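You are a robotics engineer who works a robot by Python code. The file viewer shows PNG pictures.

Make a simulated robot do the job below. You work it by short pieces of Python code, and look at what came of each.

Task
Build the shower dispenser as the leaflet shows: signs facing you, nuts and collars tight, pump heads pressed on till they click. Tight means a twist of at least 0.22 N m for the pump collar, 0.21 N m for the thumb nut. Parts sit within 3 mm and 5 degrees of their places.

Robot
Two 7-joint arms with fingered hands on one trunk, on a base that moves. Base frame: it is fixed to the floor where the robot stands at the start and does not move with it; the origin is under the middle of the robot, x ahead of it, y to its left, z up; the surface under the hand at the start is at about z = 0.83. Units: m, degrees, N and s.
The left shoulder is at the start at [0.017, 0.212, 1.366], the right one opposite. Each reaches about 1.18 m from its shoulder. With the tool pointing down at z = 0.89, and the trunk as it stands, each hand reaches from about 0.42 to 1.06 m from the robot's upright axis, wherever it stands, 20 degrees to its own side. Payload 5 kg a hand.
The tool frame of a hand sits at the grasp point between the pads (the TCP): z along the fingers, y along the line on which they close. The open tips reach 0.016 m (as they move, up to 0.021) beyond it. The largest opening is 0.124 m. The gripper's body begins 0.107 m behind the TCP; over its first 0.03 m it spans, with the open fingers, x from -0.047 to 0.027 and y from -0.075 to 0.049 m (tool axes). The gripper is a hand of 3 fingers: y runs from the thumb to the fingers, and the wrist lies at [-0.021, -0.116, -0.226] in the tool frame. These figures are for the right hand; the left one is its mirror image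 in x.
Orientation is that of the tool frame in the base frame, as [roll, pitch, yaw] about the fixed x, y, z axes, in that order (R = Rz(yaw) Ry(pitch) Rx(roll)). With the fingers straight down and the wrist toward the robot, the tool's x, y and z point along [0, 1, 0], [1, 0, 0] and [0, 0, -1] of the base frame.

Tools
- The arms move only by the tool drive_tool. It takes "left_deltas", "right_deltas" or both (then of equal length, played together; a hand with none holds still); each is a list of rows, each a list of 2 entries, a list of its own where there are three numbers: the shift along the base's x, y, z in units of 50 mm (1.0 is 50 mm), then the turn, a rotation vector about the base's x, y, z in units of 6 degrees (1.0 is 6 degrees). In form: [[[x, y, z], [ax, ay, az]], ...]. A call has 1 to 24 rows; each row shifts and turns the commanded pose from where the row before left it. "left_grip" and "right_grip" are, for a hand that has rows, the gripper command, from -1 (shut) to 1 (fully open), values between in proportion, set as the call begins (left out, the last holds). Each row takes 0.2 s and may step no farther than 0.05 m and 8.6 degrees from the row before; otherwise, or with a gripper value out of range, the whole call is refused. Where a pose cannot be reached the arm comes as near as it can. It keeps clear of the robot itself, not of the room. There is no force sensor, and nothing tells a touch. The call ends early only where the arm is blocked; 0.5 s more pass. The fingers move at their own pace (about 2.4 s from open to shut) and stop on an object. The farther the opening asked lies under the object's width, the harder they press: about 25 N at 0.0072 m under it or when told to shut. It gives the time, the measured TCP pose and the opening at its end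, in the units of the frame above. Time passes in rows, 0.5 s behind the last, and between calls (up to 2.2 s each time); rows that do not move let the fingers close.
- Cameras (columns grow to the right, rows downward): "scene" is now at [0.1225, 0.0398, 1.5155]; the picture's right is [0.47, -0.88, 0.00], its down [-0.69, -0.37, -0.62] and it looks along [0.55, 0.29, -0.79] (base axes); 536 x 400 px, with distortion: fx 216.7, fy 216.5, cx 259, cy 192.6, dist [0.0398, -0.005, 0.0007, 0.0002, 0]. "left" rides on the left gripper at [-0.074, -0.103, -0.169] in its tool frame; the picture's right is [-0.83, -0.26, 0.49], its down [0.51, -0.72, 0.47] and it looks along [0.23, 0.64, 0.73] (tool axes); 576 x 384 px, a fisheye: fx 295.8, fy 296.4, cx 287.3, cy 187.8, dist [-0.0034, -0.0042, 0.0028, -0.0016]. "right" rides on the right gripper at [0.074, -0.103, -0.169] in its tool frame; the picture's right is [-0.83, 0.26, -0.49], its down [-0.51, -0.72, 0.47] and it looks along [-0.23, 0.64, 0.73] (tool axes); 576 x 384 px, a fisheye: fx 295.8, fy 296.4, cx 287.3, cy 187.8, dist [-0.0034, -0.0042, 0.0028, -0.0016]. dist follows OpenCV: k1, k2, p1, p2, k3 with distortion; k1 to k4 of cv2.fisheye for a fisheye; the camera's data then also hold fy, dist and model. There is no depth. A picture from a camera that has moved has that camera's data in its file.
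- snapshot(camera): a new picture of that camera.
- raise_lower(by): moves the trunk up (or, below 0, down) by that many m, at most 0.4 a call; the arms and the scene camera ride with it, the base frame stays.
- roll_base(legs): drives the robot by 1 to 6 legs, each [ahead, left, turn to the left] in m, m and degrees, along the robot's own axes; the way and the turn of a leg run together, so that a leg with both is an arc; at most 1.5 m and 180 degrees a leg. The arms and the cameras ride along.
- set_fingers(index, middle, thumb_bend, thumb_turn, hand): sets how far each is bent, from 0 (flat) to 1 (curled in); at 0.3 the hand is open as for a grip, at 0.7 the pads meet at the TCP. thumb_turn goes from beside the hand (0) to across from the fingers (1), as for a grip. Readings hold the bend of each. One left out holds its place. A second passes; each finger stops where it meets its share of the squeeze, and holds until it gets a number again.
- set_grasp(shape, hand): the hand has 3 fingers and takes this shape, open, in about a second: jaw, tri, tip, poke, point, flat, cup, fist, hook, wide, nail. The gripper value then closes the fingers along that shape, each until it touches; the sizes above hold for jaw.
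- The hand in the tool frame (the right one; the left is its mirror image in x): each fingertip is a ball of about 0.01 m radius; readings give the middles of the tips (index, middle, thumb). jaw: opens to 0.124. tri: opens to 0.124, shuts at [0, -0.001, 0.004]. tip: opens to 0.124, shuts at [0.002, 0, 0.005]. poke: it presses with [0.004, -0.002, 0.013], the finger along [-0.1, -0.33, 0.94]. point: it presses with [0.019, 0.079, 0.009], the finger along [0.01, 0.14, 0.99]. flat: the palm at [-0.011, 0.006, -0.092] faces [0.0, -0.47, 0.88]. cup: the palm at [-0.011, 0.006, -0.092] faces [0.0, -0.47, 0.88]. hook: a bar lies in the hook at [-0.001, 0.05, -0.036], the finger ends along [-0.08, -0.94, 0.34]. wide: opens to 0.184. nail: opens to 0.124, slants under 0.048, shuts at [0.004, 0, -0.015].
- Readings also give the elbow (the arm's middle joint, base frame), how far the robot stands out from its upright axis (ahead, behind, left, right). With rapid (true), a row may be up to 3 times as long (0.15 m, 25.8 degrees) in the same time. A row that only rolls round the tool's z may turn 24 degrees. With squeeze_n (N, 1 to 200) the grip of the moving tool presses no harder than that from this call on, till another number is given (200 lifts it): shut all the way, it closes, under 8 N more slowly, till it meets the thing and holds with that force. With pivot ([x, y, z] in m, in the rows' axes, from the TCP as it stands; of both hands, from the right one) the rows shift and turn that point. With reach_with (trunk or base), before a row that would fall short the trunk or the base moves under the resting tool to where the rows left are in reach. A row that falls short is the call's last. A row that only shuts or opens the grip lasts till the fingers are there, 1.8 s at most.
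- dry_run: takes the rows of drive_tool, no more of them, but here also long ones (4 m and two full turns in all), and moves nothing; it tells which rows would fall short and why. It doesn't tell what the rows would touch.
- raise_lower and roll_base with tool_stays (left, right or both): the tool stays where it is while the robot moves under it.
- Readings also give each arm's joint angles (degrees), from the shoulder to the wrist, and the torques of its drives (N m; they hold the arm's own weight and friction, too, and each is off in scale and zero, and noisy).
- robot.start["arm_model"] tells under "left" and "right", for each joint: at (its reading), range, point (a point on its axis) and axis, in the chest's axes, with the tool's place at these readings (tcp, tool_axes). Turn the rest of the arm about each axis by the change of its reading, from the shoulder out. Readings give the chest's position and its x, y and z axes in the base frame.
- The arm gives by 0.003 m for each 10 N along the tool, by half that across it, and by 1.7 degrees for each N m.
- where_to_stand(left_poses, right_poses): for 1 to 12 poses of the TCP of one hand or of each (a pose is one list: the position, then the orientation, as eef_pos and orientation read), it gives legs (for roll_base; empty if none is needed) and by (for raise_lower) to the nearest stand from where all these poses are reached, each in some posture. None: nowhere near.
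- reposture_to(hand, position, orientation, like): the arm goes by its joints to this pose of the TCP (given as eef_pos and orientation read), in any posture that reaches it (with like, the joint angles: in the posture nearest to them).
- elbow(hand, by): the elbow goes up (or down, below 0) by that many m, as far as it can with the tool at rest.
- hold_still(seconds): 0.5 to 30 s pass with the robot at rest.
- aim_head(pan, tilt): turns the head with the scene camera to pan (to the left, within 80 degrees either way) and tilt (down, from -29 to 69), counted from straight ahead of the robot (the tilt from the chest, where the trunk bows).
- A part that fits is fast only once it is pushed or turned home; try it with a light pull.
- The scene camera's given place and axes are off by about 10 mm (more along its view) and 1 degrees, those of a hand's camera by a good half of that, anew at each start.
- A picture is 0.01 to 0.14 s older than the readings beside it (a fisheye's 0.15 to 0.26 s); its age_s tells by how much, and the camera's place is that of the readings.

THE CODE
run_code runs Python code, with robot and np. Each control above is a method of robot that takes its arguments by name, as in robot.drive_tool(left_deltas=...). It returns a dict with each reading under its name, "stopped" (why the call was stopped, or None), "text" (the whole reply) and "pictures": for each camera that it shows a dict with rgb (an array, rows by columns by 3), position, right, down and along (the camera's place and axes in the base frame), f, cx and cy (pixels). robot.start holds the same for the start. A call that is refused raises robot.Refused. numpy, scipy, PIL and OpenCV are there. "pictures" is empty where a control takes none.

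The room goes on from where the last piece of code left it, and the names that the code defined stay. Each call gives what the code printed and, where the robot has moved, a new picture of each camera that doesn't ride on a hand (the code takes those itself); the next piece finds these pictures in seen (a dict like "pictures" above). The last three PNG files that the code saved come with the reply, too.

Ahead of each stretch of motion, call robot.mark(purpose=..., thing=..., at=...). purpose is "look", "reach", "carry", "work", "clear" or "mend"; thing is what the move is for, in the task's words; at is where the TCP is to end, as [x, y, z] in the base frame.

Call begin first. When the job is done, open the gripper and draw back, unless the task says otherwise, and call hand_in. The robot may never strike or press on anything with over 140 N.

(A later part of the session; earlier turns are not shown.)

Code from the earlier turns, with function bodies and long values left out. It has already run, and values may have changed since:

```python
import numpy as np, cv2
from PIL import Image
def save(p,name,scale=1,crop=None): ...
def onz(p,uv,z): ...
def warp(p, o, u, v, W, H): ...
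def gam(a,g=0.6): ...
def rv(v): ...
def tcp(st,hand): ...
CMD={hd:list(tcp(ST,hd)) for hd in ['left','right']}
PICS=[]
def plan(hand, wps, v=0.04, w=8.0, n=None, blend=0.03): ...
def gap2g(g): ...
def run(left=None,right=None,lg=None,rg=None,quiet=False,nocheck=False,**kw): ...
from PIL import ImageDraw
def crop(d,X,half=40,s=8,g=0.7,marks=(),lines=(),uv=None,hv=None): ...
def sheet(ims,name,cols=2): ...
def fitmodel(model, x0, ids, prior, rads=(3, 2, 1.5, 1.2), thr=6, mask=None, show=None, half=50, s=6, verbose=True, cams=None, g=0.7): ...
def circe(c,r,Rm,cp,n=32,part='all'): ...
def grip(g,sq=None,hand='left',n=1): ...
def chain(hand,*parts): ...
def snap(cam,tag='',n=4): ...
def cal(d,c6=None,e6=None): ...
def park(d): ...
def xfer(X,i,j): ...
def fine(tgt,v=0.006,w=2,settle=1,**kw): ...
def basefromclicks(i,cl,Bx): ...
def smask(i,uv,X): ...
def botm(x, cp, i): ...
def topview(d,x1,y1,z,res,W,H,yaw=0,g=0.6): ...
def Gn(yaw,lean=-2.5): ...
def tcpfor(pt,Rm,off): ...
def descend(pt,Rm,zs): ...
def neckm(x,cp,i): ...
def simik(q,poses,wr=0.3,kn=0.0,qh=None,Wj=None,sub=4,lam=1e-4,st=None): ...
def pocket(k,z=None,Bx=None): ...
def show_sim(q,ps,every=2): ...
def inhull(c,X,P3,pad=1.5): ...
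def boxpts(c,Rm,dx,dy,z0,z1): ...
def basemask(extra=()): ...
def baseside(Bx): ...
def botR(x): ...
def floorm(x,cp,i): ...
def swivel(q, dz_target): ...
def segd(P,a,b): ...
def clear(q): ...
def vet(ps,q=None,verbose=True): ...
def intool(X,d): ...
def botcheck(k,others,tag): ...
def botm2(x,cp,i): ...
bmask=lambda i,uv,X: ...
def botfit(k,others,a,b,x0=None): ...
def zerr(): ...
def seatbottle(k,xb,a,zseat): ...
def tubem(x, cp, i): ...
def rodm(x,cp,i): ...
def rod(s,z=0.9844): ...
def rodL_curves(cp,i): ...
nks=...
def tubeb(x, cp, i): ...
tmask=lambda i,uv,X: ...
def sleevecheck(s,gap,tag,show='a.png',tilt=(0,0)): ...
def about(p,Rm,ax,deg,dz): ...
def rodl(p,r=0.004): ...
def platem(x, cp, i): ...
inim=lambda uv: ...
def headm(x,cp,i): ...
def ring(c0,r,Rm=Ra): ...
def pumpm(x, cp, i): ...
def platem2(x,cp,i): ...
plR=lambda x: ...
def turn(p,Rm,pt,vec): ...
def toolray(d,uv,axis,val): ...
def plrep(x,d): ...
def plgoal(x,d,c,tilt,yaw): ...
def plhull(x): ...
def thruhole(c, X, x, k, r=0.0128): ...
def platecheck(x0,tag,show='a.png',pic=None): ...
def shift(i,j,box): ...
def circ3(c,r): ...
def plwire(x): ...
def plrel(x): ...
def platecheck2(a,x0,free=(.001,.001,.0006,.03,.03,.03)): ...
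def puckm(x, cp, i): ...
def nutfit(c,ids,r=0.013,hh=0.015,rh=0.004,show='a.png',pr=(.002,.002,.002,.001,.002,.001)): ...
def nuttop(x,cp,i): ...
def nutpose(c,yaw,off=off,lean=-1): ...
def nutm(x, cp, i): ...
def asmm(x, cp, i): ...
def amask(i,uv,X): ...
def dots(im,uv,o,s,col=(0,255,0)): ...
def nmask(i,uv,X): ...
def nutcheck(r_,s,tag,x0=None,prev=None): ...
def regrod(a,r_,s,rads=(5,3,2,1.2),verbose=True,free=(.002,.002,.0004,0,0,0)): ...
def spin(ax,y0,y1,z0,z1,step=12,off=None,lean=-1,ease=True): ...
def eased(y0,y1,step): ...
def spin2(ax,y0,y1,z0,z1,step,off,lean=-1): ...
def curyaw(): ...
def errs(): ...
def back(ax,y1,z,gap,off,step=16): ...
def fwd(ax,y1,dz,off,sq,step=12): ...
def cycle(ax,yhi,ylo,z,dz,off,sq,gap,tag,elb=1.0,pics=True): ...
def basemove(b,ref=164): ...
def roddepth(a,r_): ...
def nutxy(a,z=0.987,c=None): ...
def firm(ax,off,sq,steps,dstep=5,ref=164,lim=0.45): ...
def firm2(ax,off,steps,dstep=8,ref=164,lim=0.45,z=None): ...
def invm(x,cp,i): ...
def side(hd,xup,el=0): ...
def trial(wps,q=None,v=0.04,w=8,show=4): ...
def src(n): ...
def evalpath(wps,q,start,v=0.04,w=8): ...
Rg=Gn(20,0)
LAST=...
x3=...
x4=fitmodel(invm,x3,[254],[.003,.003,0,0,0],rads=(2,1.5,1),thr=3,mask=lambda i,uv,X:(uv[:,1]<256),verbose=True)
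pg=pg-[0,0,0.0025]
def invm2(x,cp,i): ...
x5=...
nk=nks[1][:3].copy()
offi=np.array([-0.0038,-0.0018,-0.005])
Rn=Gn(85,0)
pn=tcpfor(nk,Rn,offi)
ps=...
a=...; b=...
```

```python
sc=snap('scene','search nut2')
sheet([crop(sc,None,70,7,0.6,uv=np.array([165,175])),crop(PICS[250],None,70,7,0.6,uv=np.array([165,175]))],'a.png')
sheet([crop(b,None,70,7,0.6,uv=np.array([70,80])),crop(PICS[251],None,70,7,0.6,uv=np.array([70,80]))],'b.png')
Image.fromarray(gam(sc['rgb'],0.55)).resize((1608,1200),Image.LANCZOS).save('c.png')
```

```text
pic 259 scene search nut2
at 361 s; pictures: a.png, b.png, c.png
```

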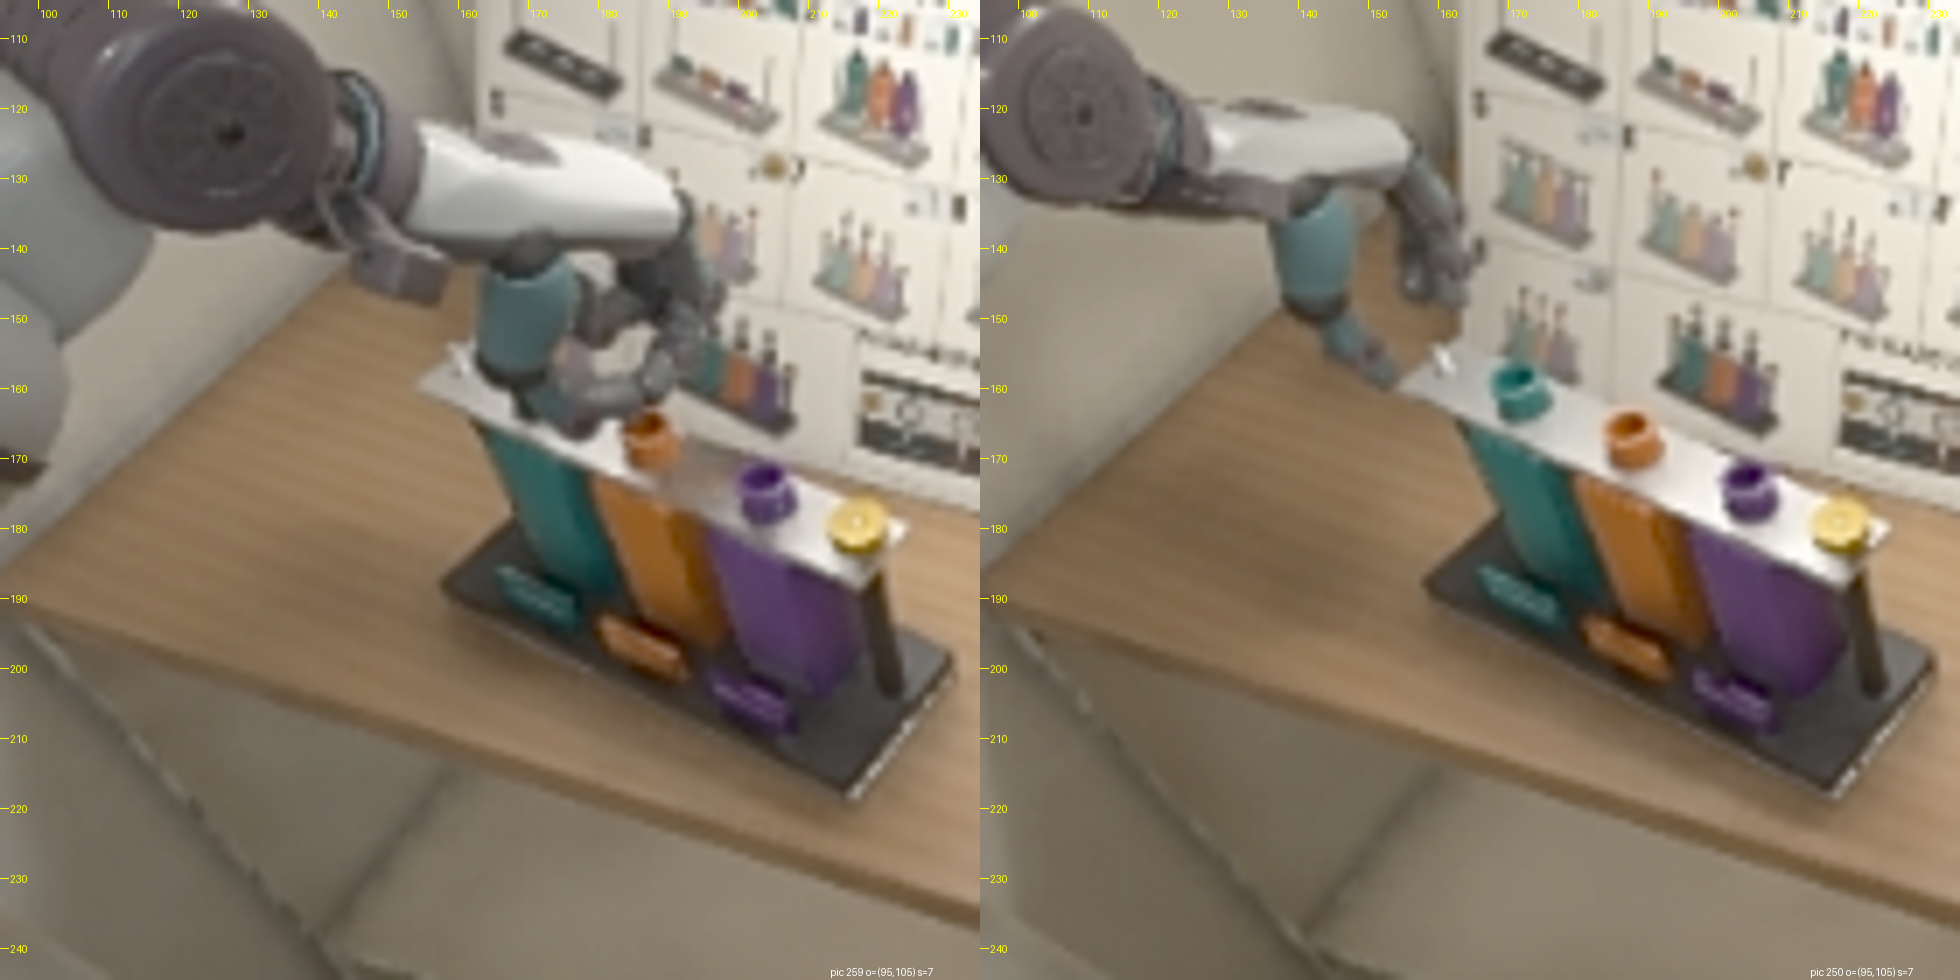

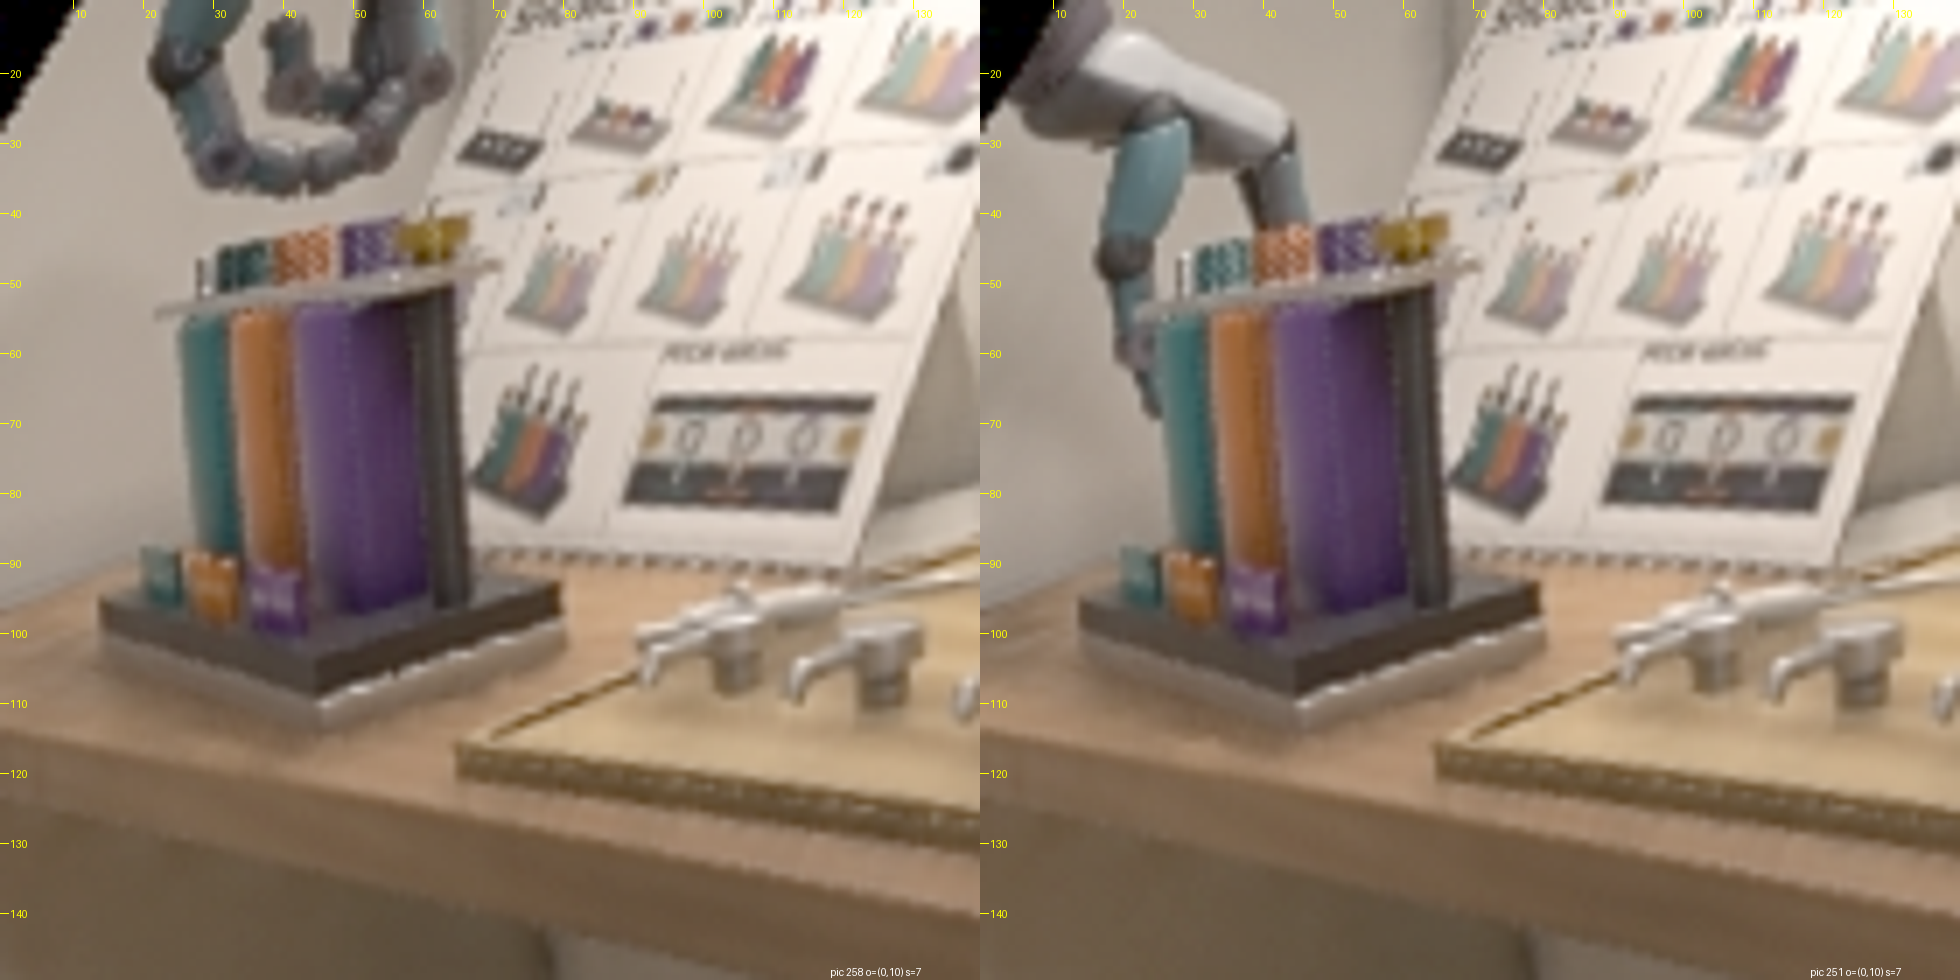

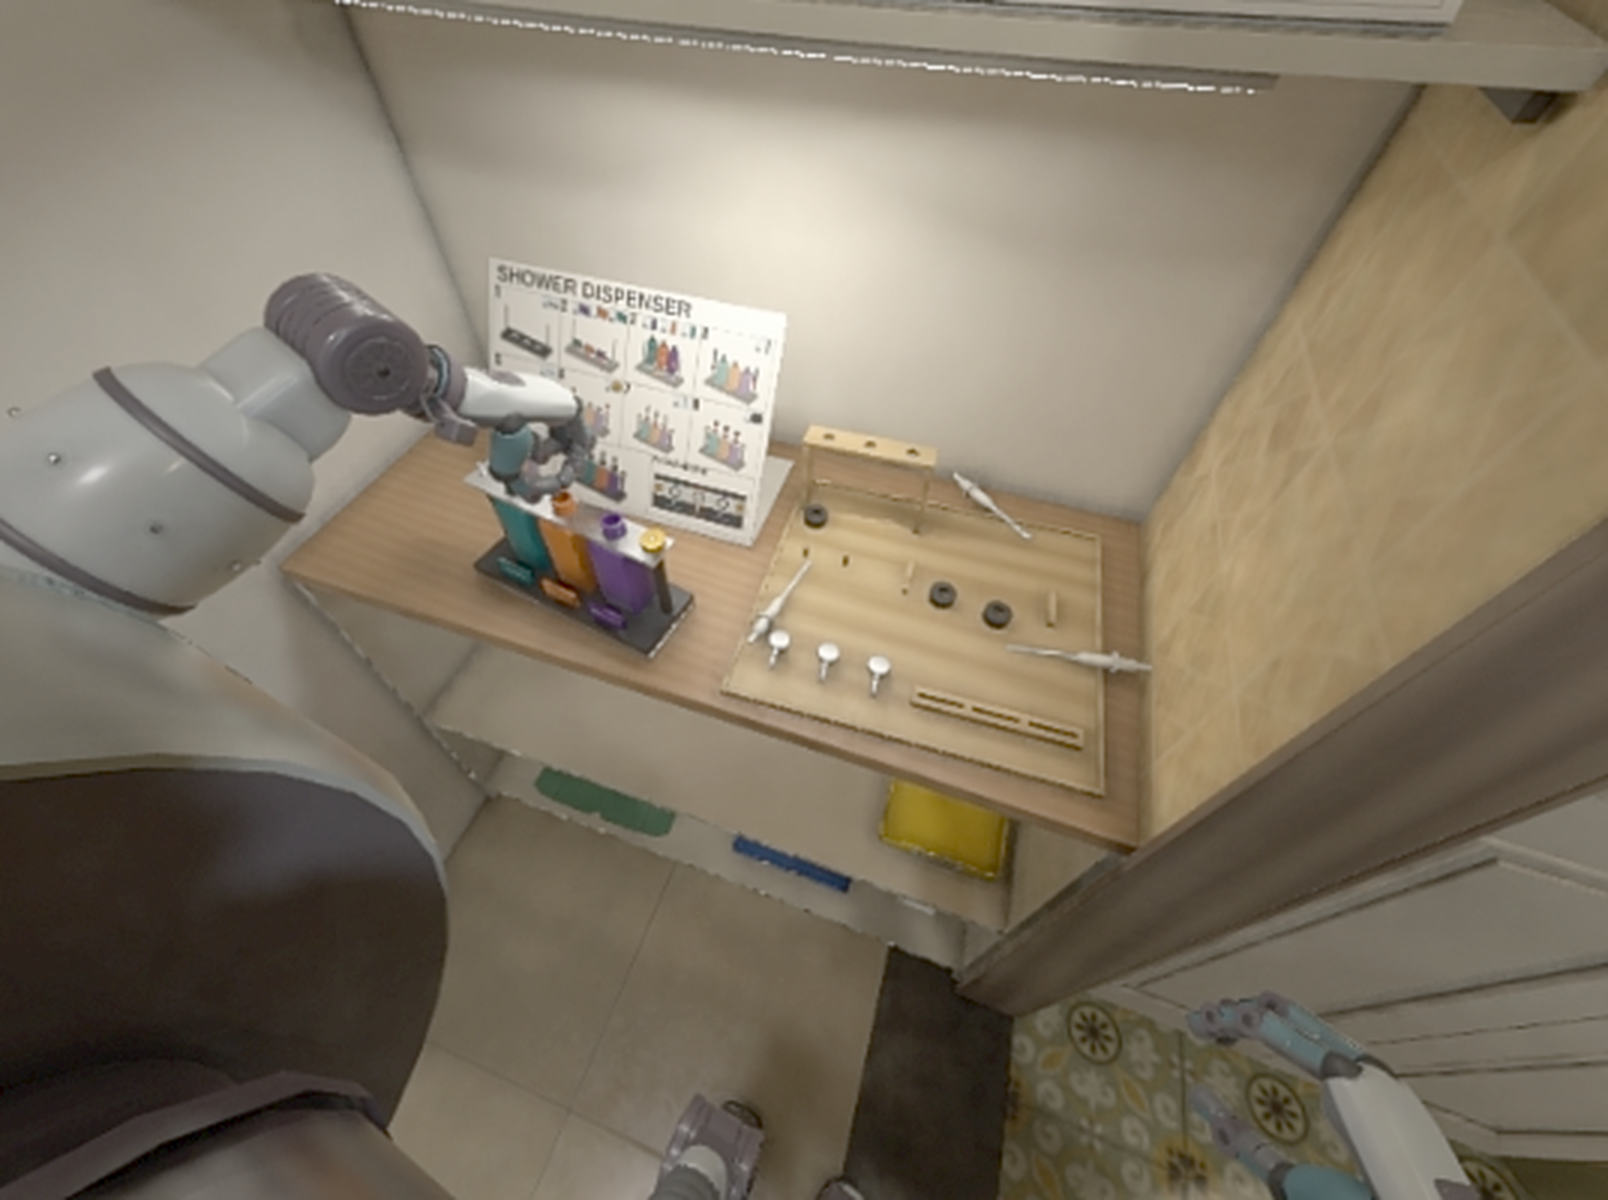

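```python
pv=np.array([0.535,0.72,1.0])
robot.mark(purpose='mend',thing='thumb nut',at=pv.tolist())
ps=plan('left',[(np.r_[0.49,0.54,1.03],Gn(85,0)),(np.r_[0.525,0.67,1.03],Gn(70,0)),(pv,Gn(55,0))],v=0.04,w=8,blend=0.025)
if vet(ps):
    run(ps+[ps[-1]],lg=gap2g(0.038))
    a=snap('left','search nut2'); Image.fromarray(gam(a['rgb'],0.6)).resize((1728,1152),Image.LANCZOS).save('a.png')
```

```text
rows 8 clear asm/shelf/wall/table [0.189 0.113 0.049 0.272] err 0.0 margin [ 52.  79. 115.  22.  69.  42. 119.] end [  5.  68.  17.  81.  95. -73. -53.] [0.04 0.66 1.19]
left t 363.3 pos [0.5343 0.718  1.0005] err mm [-0.7 -2.   0.5] ori [180.0, 0.3, 55.0] err [-0.25  0.17  0.  ] gap 0.0366 elbow [0.0335, 0.6593, 1.1931]
pic 260 left search nut2
at 363 s; pictures: scene, a.png
```

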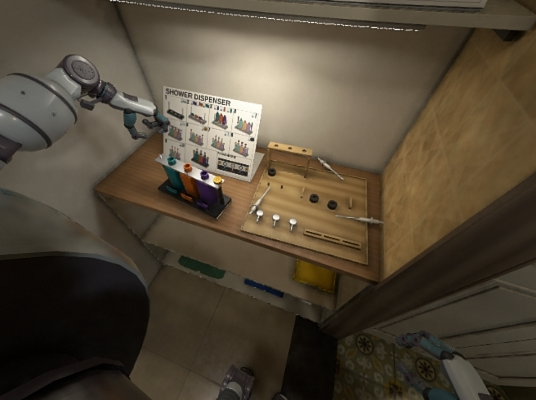

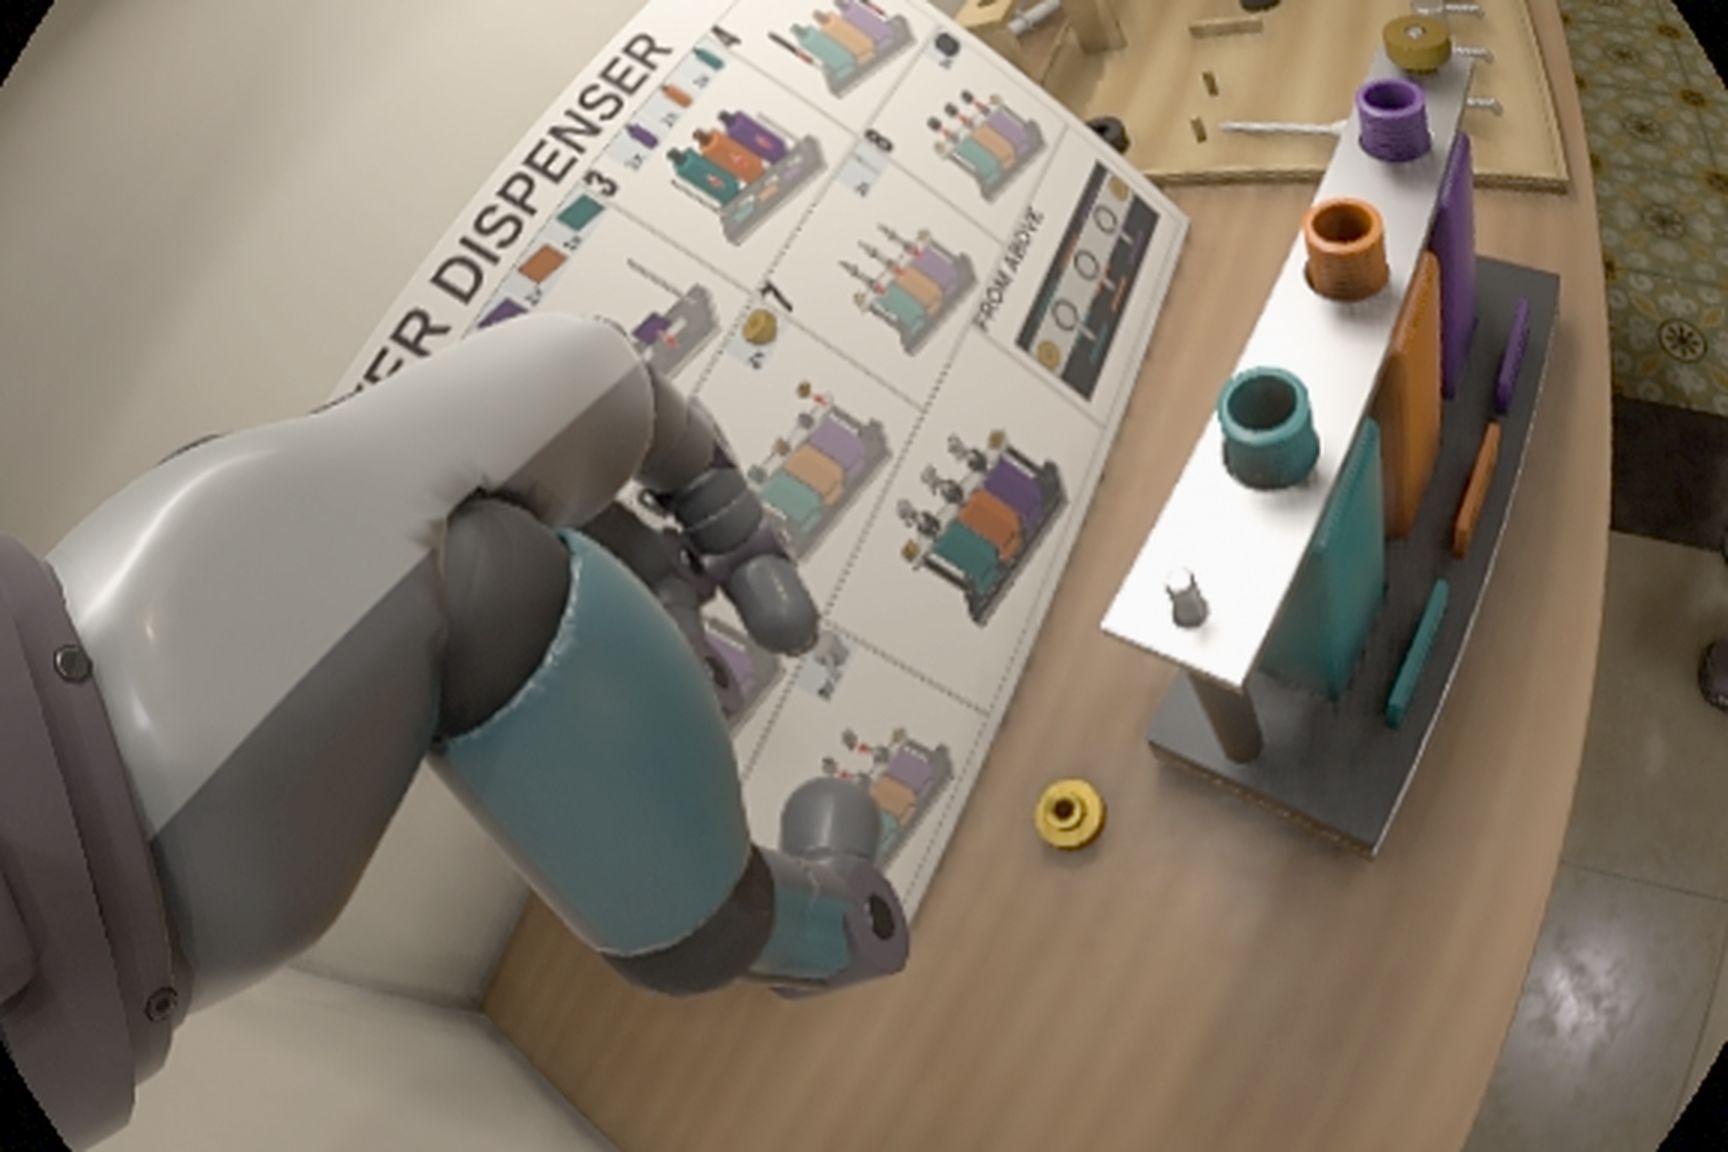

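```python
X0=onz(cal(a),np.array([1068/3,812/3]),0.84); print(X0)
xi=fitmodel(invm,np.r_[X0[:2],0.829,0.015,0.007],[a['id']],[.003,.003,0,0,0],rads=(3,2,1.5,1),thr=3,show='b.png',half=20,s=14,g=0.7)
b=PICS[258]; a7=PICS[257]; pp,RR=tcp(a7['st'],'left')
def toolplane(b,pp,RR,xv,y0,y1,z0,z1,res):
    c=cal(b); c['rgb']=b['rgb']; W=int((y1-y0)/res); H=int((z1-z0)/res)
    im=Image.fromarray(gam(warp(c,pp+RR@[xv,y0,z0],RR@[0,res,0],RR@[0,0,res],W,H),0.7)); dr=ImageDraw.Draw(im)
    for yv in np.arange(np.ceil(y0*100),y1*100): dr.line([((yv/100-y0)/res,0),((yv/100-y0)/res,10)],fill=(255,255,0)); dr.text(((yv/100-y0)/res+2,10),str(int(yv*10)),fill=(255,255,0))
    for zv in np.arange(np.ceil(z0*100),z1*100): dr.line([(0,(zv/100-z0)/res),(W,(zv/100-z0)/res)],fill=(255,255,0)); dr.text((2,(zv/100-z0)/res+2),str(int(zv*10)),fill=(255,255,0))
    return im,dr
im,dr=toolplane(b,pp,RR,-0.004,-0.09,0.07,-0.06,0.02,0.00012)
for t in a7['st']['left_fingertips']:
    u,v=(t[1]+0.09)/0.00012,(t[2]+0.06)/0.00012; r_=0.01/0.00012; dr.ellipse([u-r_,v-r_,u+r_,v+r_],outline=(0,255,0))
im.save('a.png')
print(shift(255,256,(256,226,284,248)))
```

```text
[0.5346 0.6943 0.84  ]
fit [0.5355 0.6945 0.829  0.015  0.007 ] 
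 sd [0.0001 0.0001 0.     0.     0.    ] n [79] med px 0.14
[0.081  0.4525]
at 363 s; pictures: b.png, a.png
```

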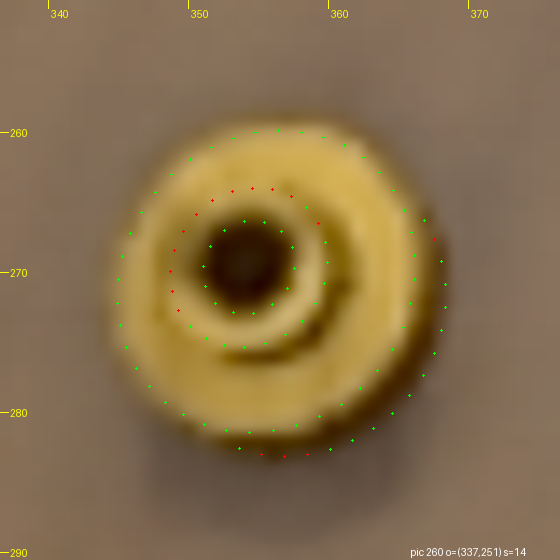

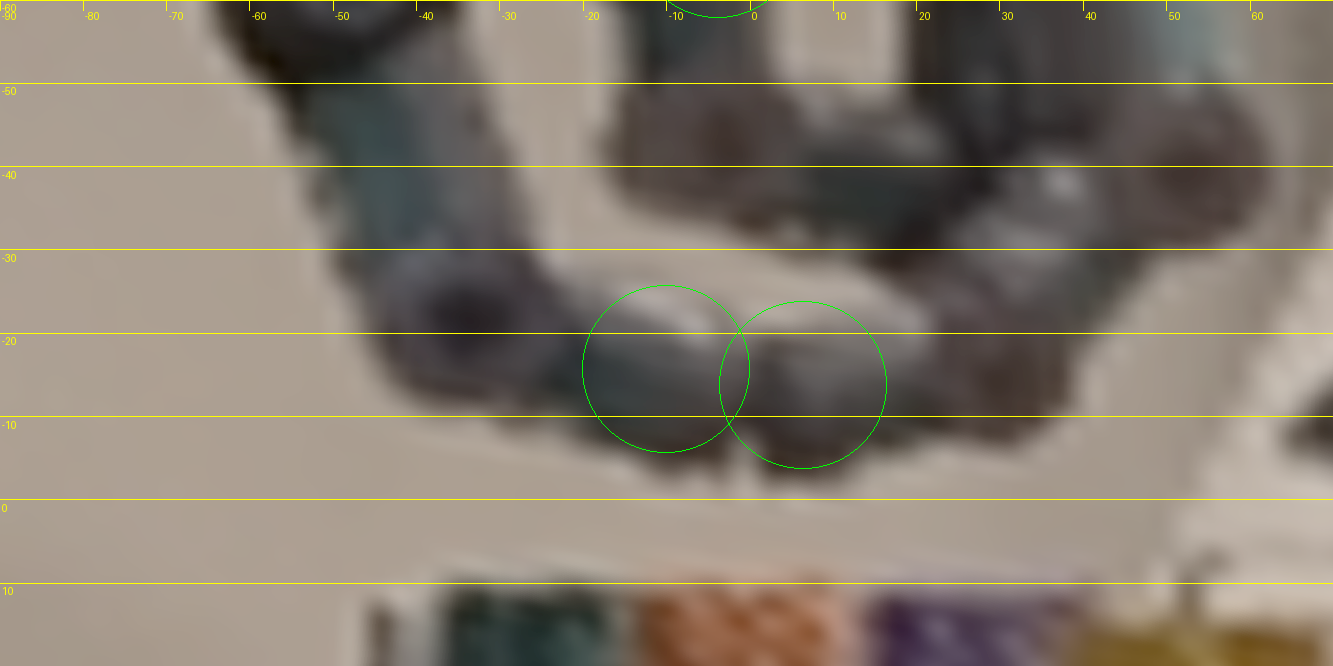

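```python
Rg=Gn(22,0)@rv([-1.5,0,0]); offh=np.array([-0.0046,-0.0015,-0.0035])
pg=tcpfor(np.r_[xi[:2],0.838],Rg,offh)+[-0.0003,0.0008,-0.0015]; print(pg)
robot.mark(purpose='mend',thing='thumb nut',at=pg.tolist())
ps=chain('left',([(np.r_[0.542,0.71,0.97],Gn(32,0)),(pg+[0,0.003,0.08],Rg),(pg+[0,0,0.022],Rg)],dict(v=0.03,w=8,blend=0.02)))
if vet(ps):
    run(ps+[ps[-1]],lg=gap2g(0.020))
    a=snap('left','nut2 hub above'); print(LAST['left_fingertips'])
    x3=fitmodel(invm,xi,[a['id']],[.003,.003,0,0,0],rads=(3,2,1.5,1),thr=3,mask=lambda i,uv,X:~(np.hypot(uv[:,0]-272,uv[:,1]-262)<19),show='b.png',half=36,s=12,g=0.55)
    print(intool(x3[:3]+[0,0,0.01],a)); save(a,'a.png',2)
```

```text
[0.5401 0.6955 0.833 ]
rows 9 clear asm/shelf/wall/table [0.091 0.111 0.041 0.147] err 0.0 margin [ 73.  79. 132.  57.  65.  26.  78.] end [ 27.  58.  -5.  59.  96. -87. -94.] [0.12 0.62 1.13]
left t 365.8 pos [0.5401 0.6962 0.8569] err mm [0.  0.7 1.9] ori [178.4, 0.2, 21.8] err [-0.17  0.15 -0.2 ] gap 0.0214 elbow [0.1228, 0.6156, 1.1324]
pic 261 left nut2 hub above
[[-0.005, 0.0195, -0.0158], [0.0124, -0.0044, -0.0568], [-0.0034, -0.0205, -0.0172]]
fit [0.5353 0.6946 0.829  0.015  0.007 ] 
 sd [0.0001 0.0001 0.     0.     0.    ] n [63] med px 0.18
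[-0.0053 -0.0016  0.0174]
at 366 s; pictures: scene, b.png, a.png
```

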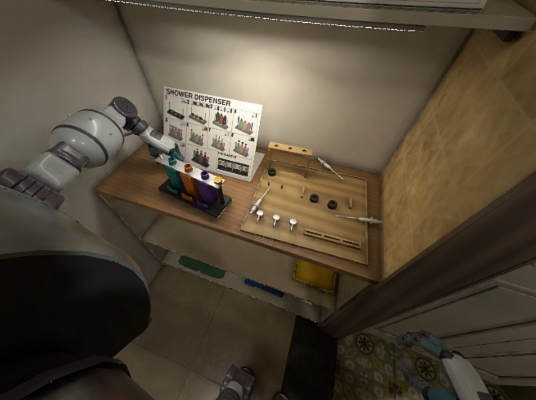

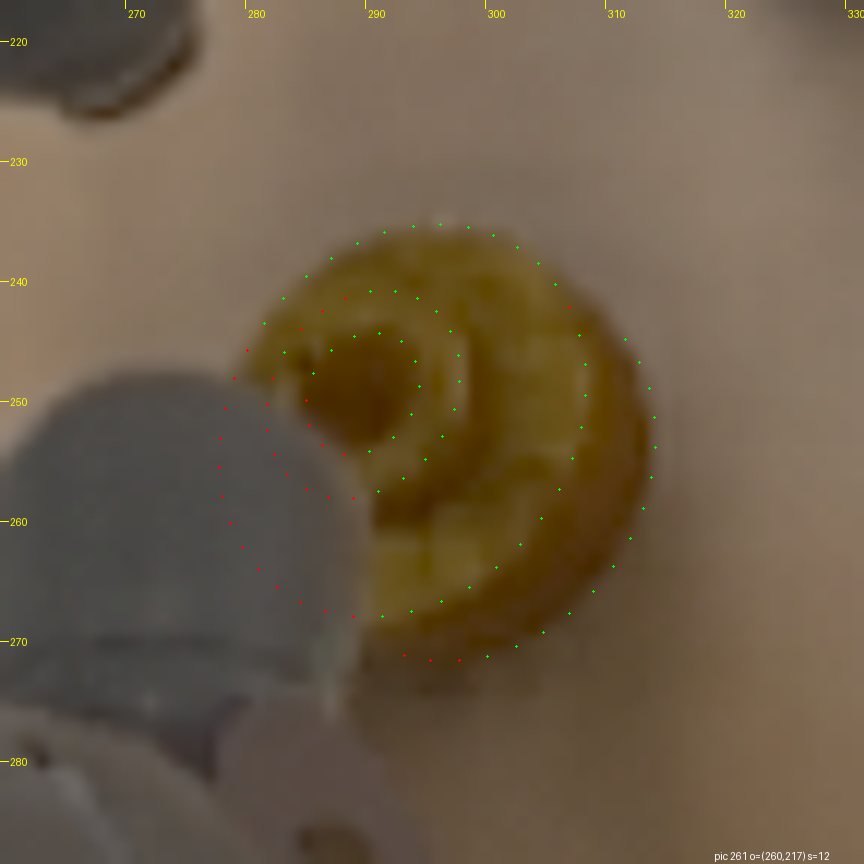

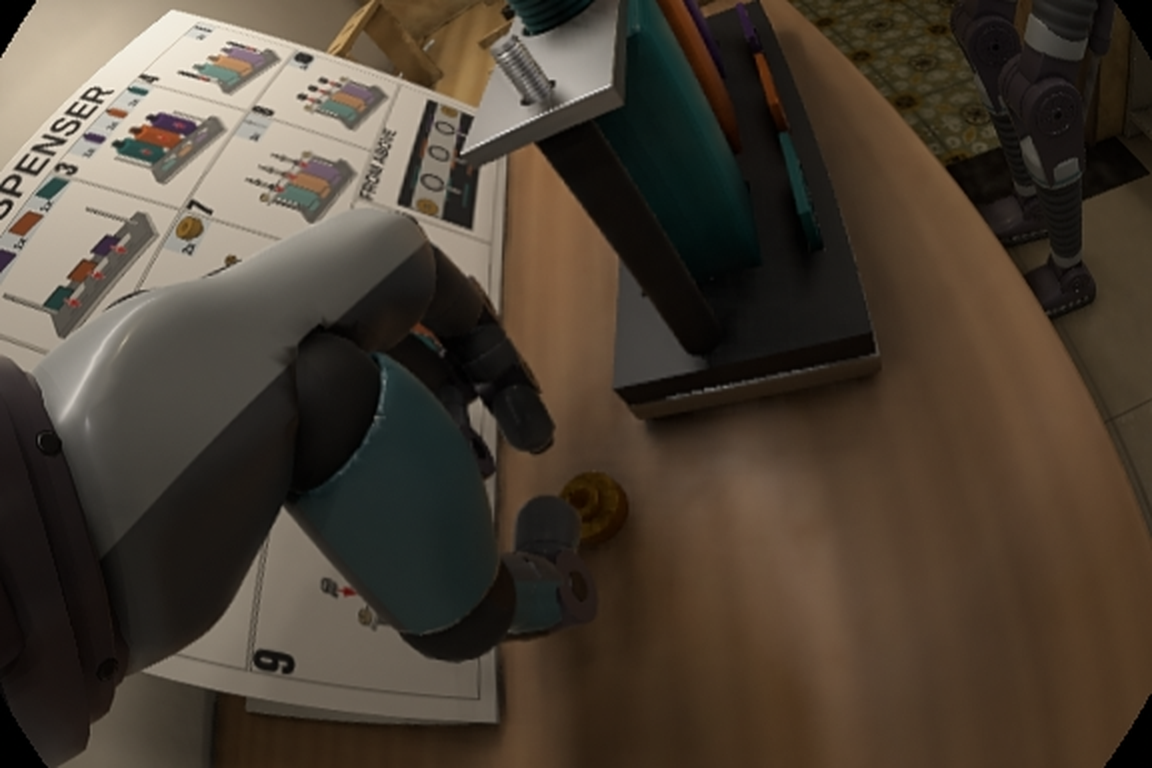

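```python
print(toolray(a,np.array([269,225.5]),0,-0.005),toolray(a,np.array([269,225.5]),2,-0.004))
pg=np.r_[(CMD['left'][0]+Rg@np.array([-0.0007,0,0]))[:2],0.833]
ps=plan('left',[(pg,Rg)],v=0.005,blend=0.002)
run(ps+[ps[-1]])
a=snap('left','nut2 hub down'); print(LAST['left_fingertips'],LAST['left_joint torques'])
x4=fitmodel(invm,x3,[a['id']],[.003,.003,0,0,0],rads=(2,1.5,1),thr=3,mask=lambda i,uv,X:~(np.hypot(uv[:,0]-272,uv[:,1]-264)<18)&~(np.hypot(uv[:,0]-262,uv[:,1]-211)<16),show='a.png',half=36,s=12,g=0.55)
print(intool(x4[:3]+[0,0,0.01],a))
```

```text
[-0.005   0.0102 -0.0114] [-0.0016  0.0156 -0.004 ]
left t 367.2 pos [0.5397 0.6954 0.8354] err mm [0.3 0.1 2.4] ori [178.4, 0.2, 21.8] err [-0.17  0.15 -0.2 ] gap 0.0214 elbow [0.1293, 0.612, 1.1262]
pic 262 left nut2 hub down
[[-0.005, 0.0195, -0.0158], [0.0124, -0.0044, -0.0568], [-0.0034, -0.0205, -0.0172]] [22.3, 36.15, 13.32, 7.81, 1.39, -0.38, 0.2]
fit [0.5352 0.6956 0.829  0.015  0.007 ] 
 sd [0.0001 0.0002 0.     0.     0.    ] n [57] med px 0.18
[-0.0048 -0.001  -0.0042]
at 367 s; pictures: scene, a.png
```

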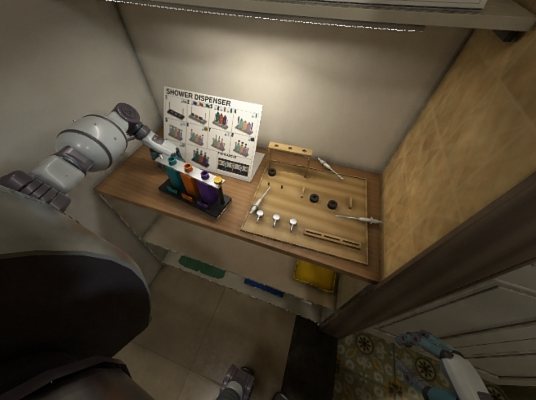

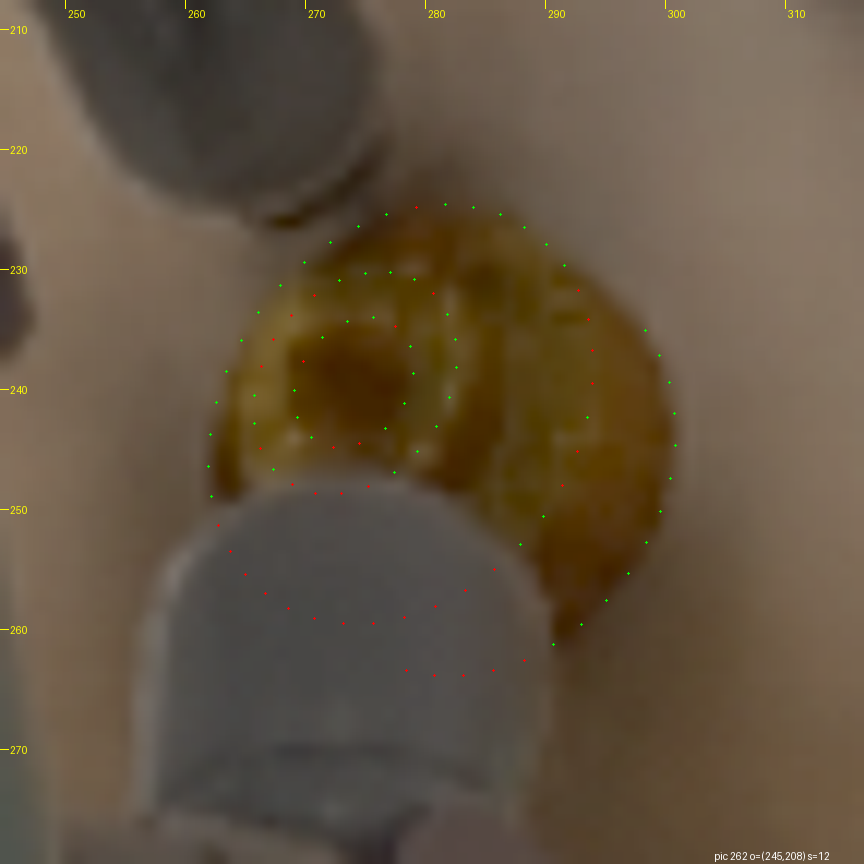

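```python
pg=pg-[0,0,0.0017]
fine((pg,Rg),v=0.002,settle=0); print(LAST['left_fingertips'],LAST['left_joint torques'])
grip(0.007,10)
a=snap('left','nut2 hub pinched')
sheet([crop(a,None,40,11,0.55,uv=np.array([280,240]))],'a.png')
```

```text
left t 368.1 pos [0.5398 0.6948 0.8334] err mm [ 0.4 -0.5  2.1] ori [178.4, 0.2, 21.8] err [-0.17  0.15 -0.2 ] gap 0.0217 elbow [0.1267, 0.6105, 1.1242]
[[-0.005, 0.0195, -0.0158], [0.0124, -0.0044, -0.0568], [-0.0034, -0.0205, -0.0172]] [22.09, 36.32, 12.72, 7.22, 1.28, -0.38, 0.19]
left t 369.0 pos [0.5395 0.6951 0.8331] err mm [ 0.1 -0.2  1.8] ori [178.4, 0.2, 21.8] err [-0.17  0.15 -0.2 ] gap 0.0151 elbow [0.1267, 0.6105, 1.1242]
tips [[-0.0064, 0.0151, -0.0164], [0.013, -0.005, -0.0597], [-0.0027, -0.0155, -0.0185]] bend [0.74, 0.95, 0.5, 1.0]
pic 263 left nut2 hub pinched
at 369 s; pictures: scene, a.png
```

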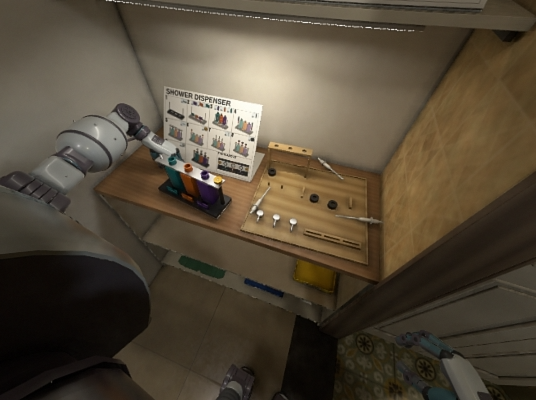

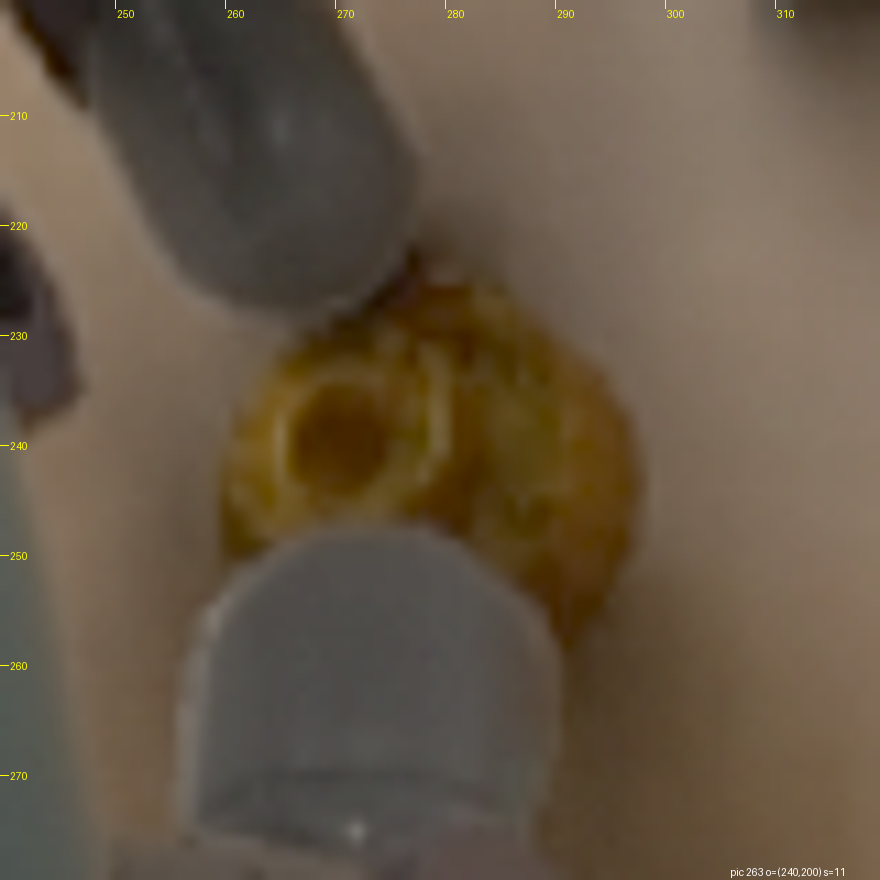

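```python
LAST=robot.hold_still(seconds=0.5); print(LAST['clock'],LAST['left_eef_pos'],LAST['left_finger_gap'],LAST['left_fingertips'],LAST['left_bend'],LAST['left_joint torques'])
a=snap('left','nut2 hub pinched b')
x4=fitmodel(invm,x4,[a['id']],[.003,.003,0,0.001,0],rads=(3,2,1.5,1),thr=3,mask=lambda i,uv,X:~(np.hypot(uv[:,0]-271,uv[:,1]-259)<18)&~(np.hypot(uv[:,0]-264,uv[:,1]-216)<16),show='b.png',half=36,s=12,g=0.55)
print(intool(x4[:3]+[0,0,0.01],a))
sheet([crop(a,None,40,11,0.55,uv=np.array([280,240]))],'a.png')
```

```text
369.5 [0.5395, 0.6949, 0.8337] 0.0116 [[-0.0057, 0.0144, -0.0151], [0.0128, -0.0041, -0.0659], [-0.0029, -0.0158, -0.0175]] [0.74, 0.98, 0.5, 1.0] [21.86, 35.83, 13.11, 7.48, 1.24, -0.2, 0.16]
pic 264 left nut2 hub pinched b
fit [0.5359 0.6948 0.829  0.0166 0.007 ] 
 sd [0.0002 0.0002 0.     0.0004 0.    ] n [49] med px 0.27
[-0.0033 -0.0003 -0.0057]
at 369 s; pictures: scene, b.png, a.png
```

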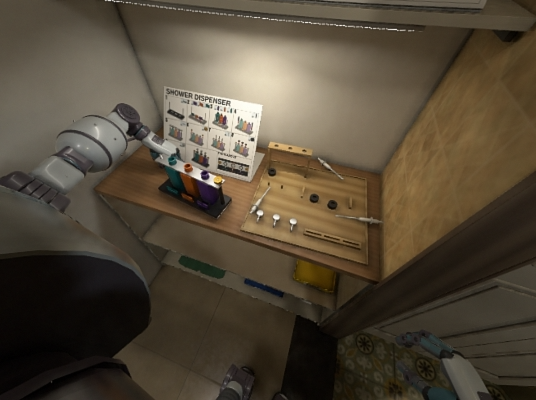

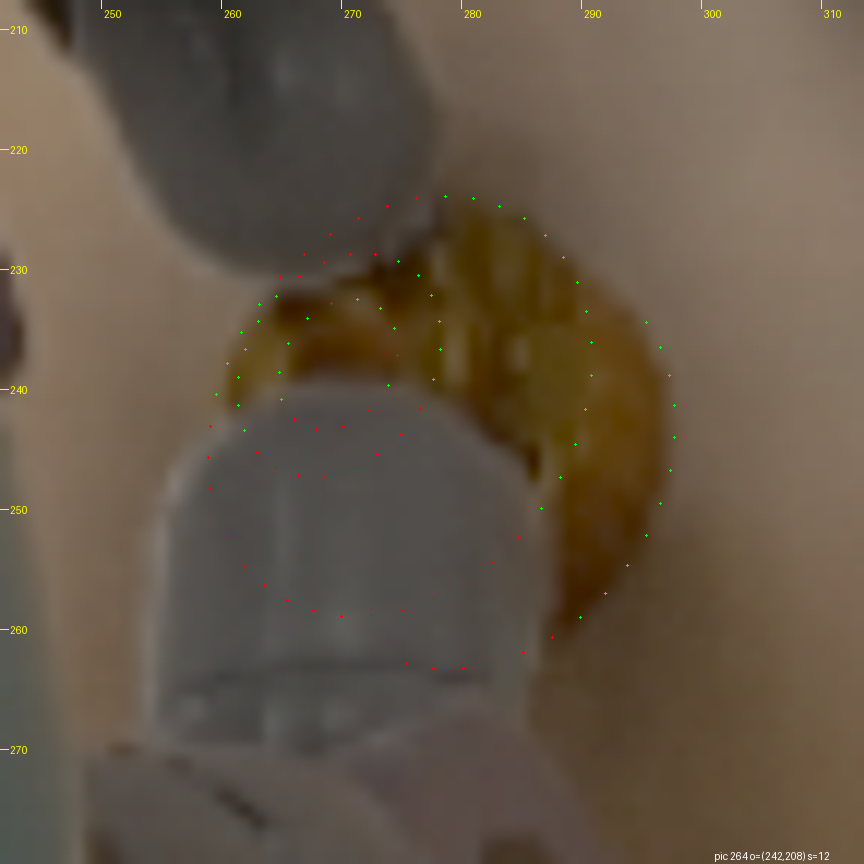

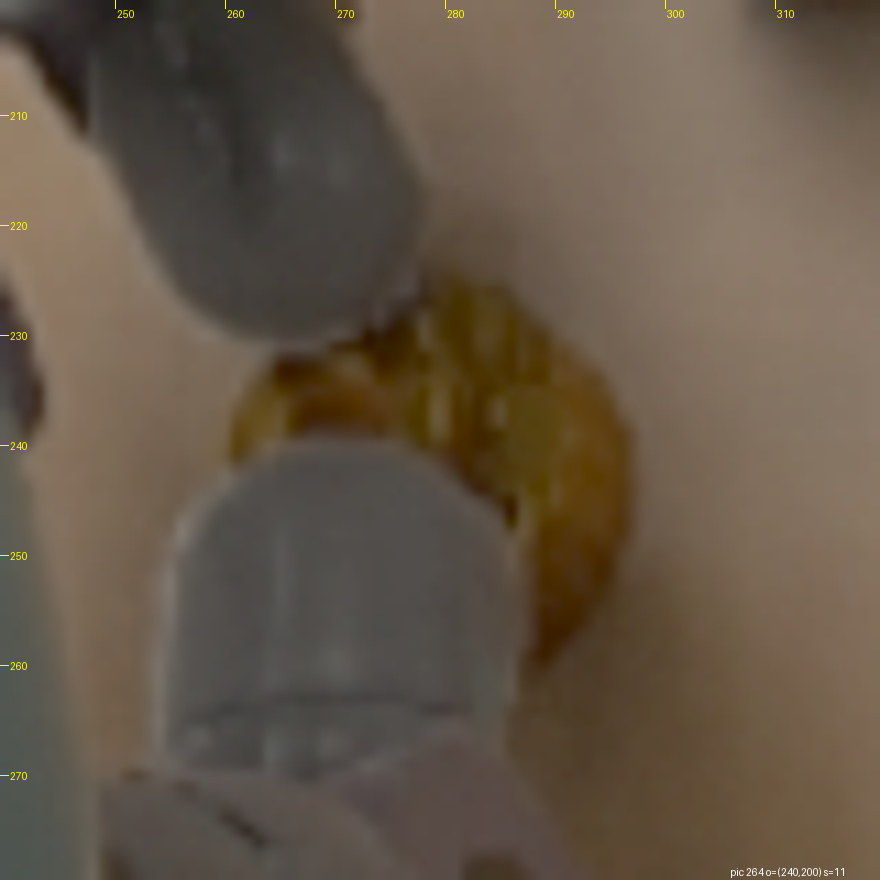

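```python
ref=a['id']; ims=[crop(a,None,30,10,0.55,uv=np.array([278,240]))]
for dz in (0.012,0.03):
    ps=plan('left',[(pg+[0,0,dz],Rg)],v=0.006,blend=0.002)
    run(ps+[ps[-1]]); print(LAST['left_fingertips'])
    a=snap('left','nut2 hub lifted'); ims.append(crop(a,None,30,10,0.55,uv=np.array([278,240])))
    if LAST['left_finger_gap']<0.009: break
sheet(ims,'a.png',cols=3)
```

```text
left t 370.7 pos [0.5392 0.6937 0.8453] err mm [-0.2 -1.6  2. ] ori [178.4, 0.2, 21.8] err [-0.17  0.15 -0.2 ] gap 0.009 elbow [0.1244, 0.6141, 1.1267]
[[-0.0057, 0.0144, -0.0151], [0.013, -0.0033, -0.071], [-0.0027, -0.0153, -0.0171]]
pic 265 left nut2 hub lifted
left t 371.8 pos [0.5392 0.6947 0.8633] err mm [-0.2 -0.6  2. ] ori [178.4, 0.2, 21.8] err [-0.17  0.15 -0.2 ] gap 0.009 elbow [0.1207, 0.6192, 1.1349]
[[-0.0061, 0.0145, -0.0146], [0.013, -0.0033, -0.071], [-0.0027, -0.0153, -0.0171]]
pic 266 left nut2 hub lifted
at 372 s; pictures: scene, a.png
```

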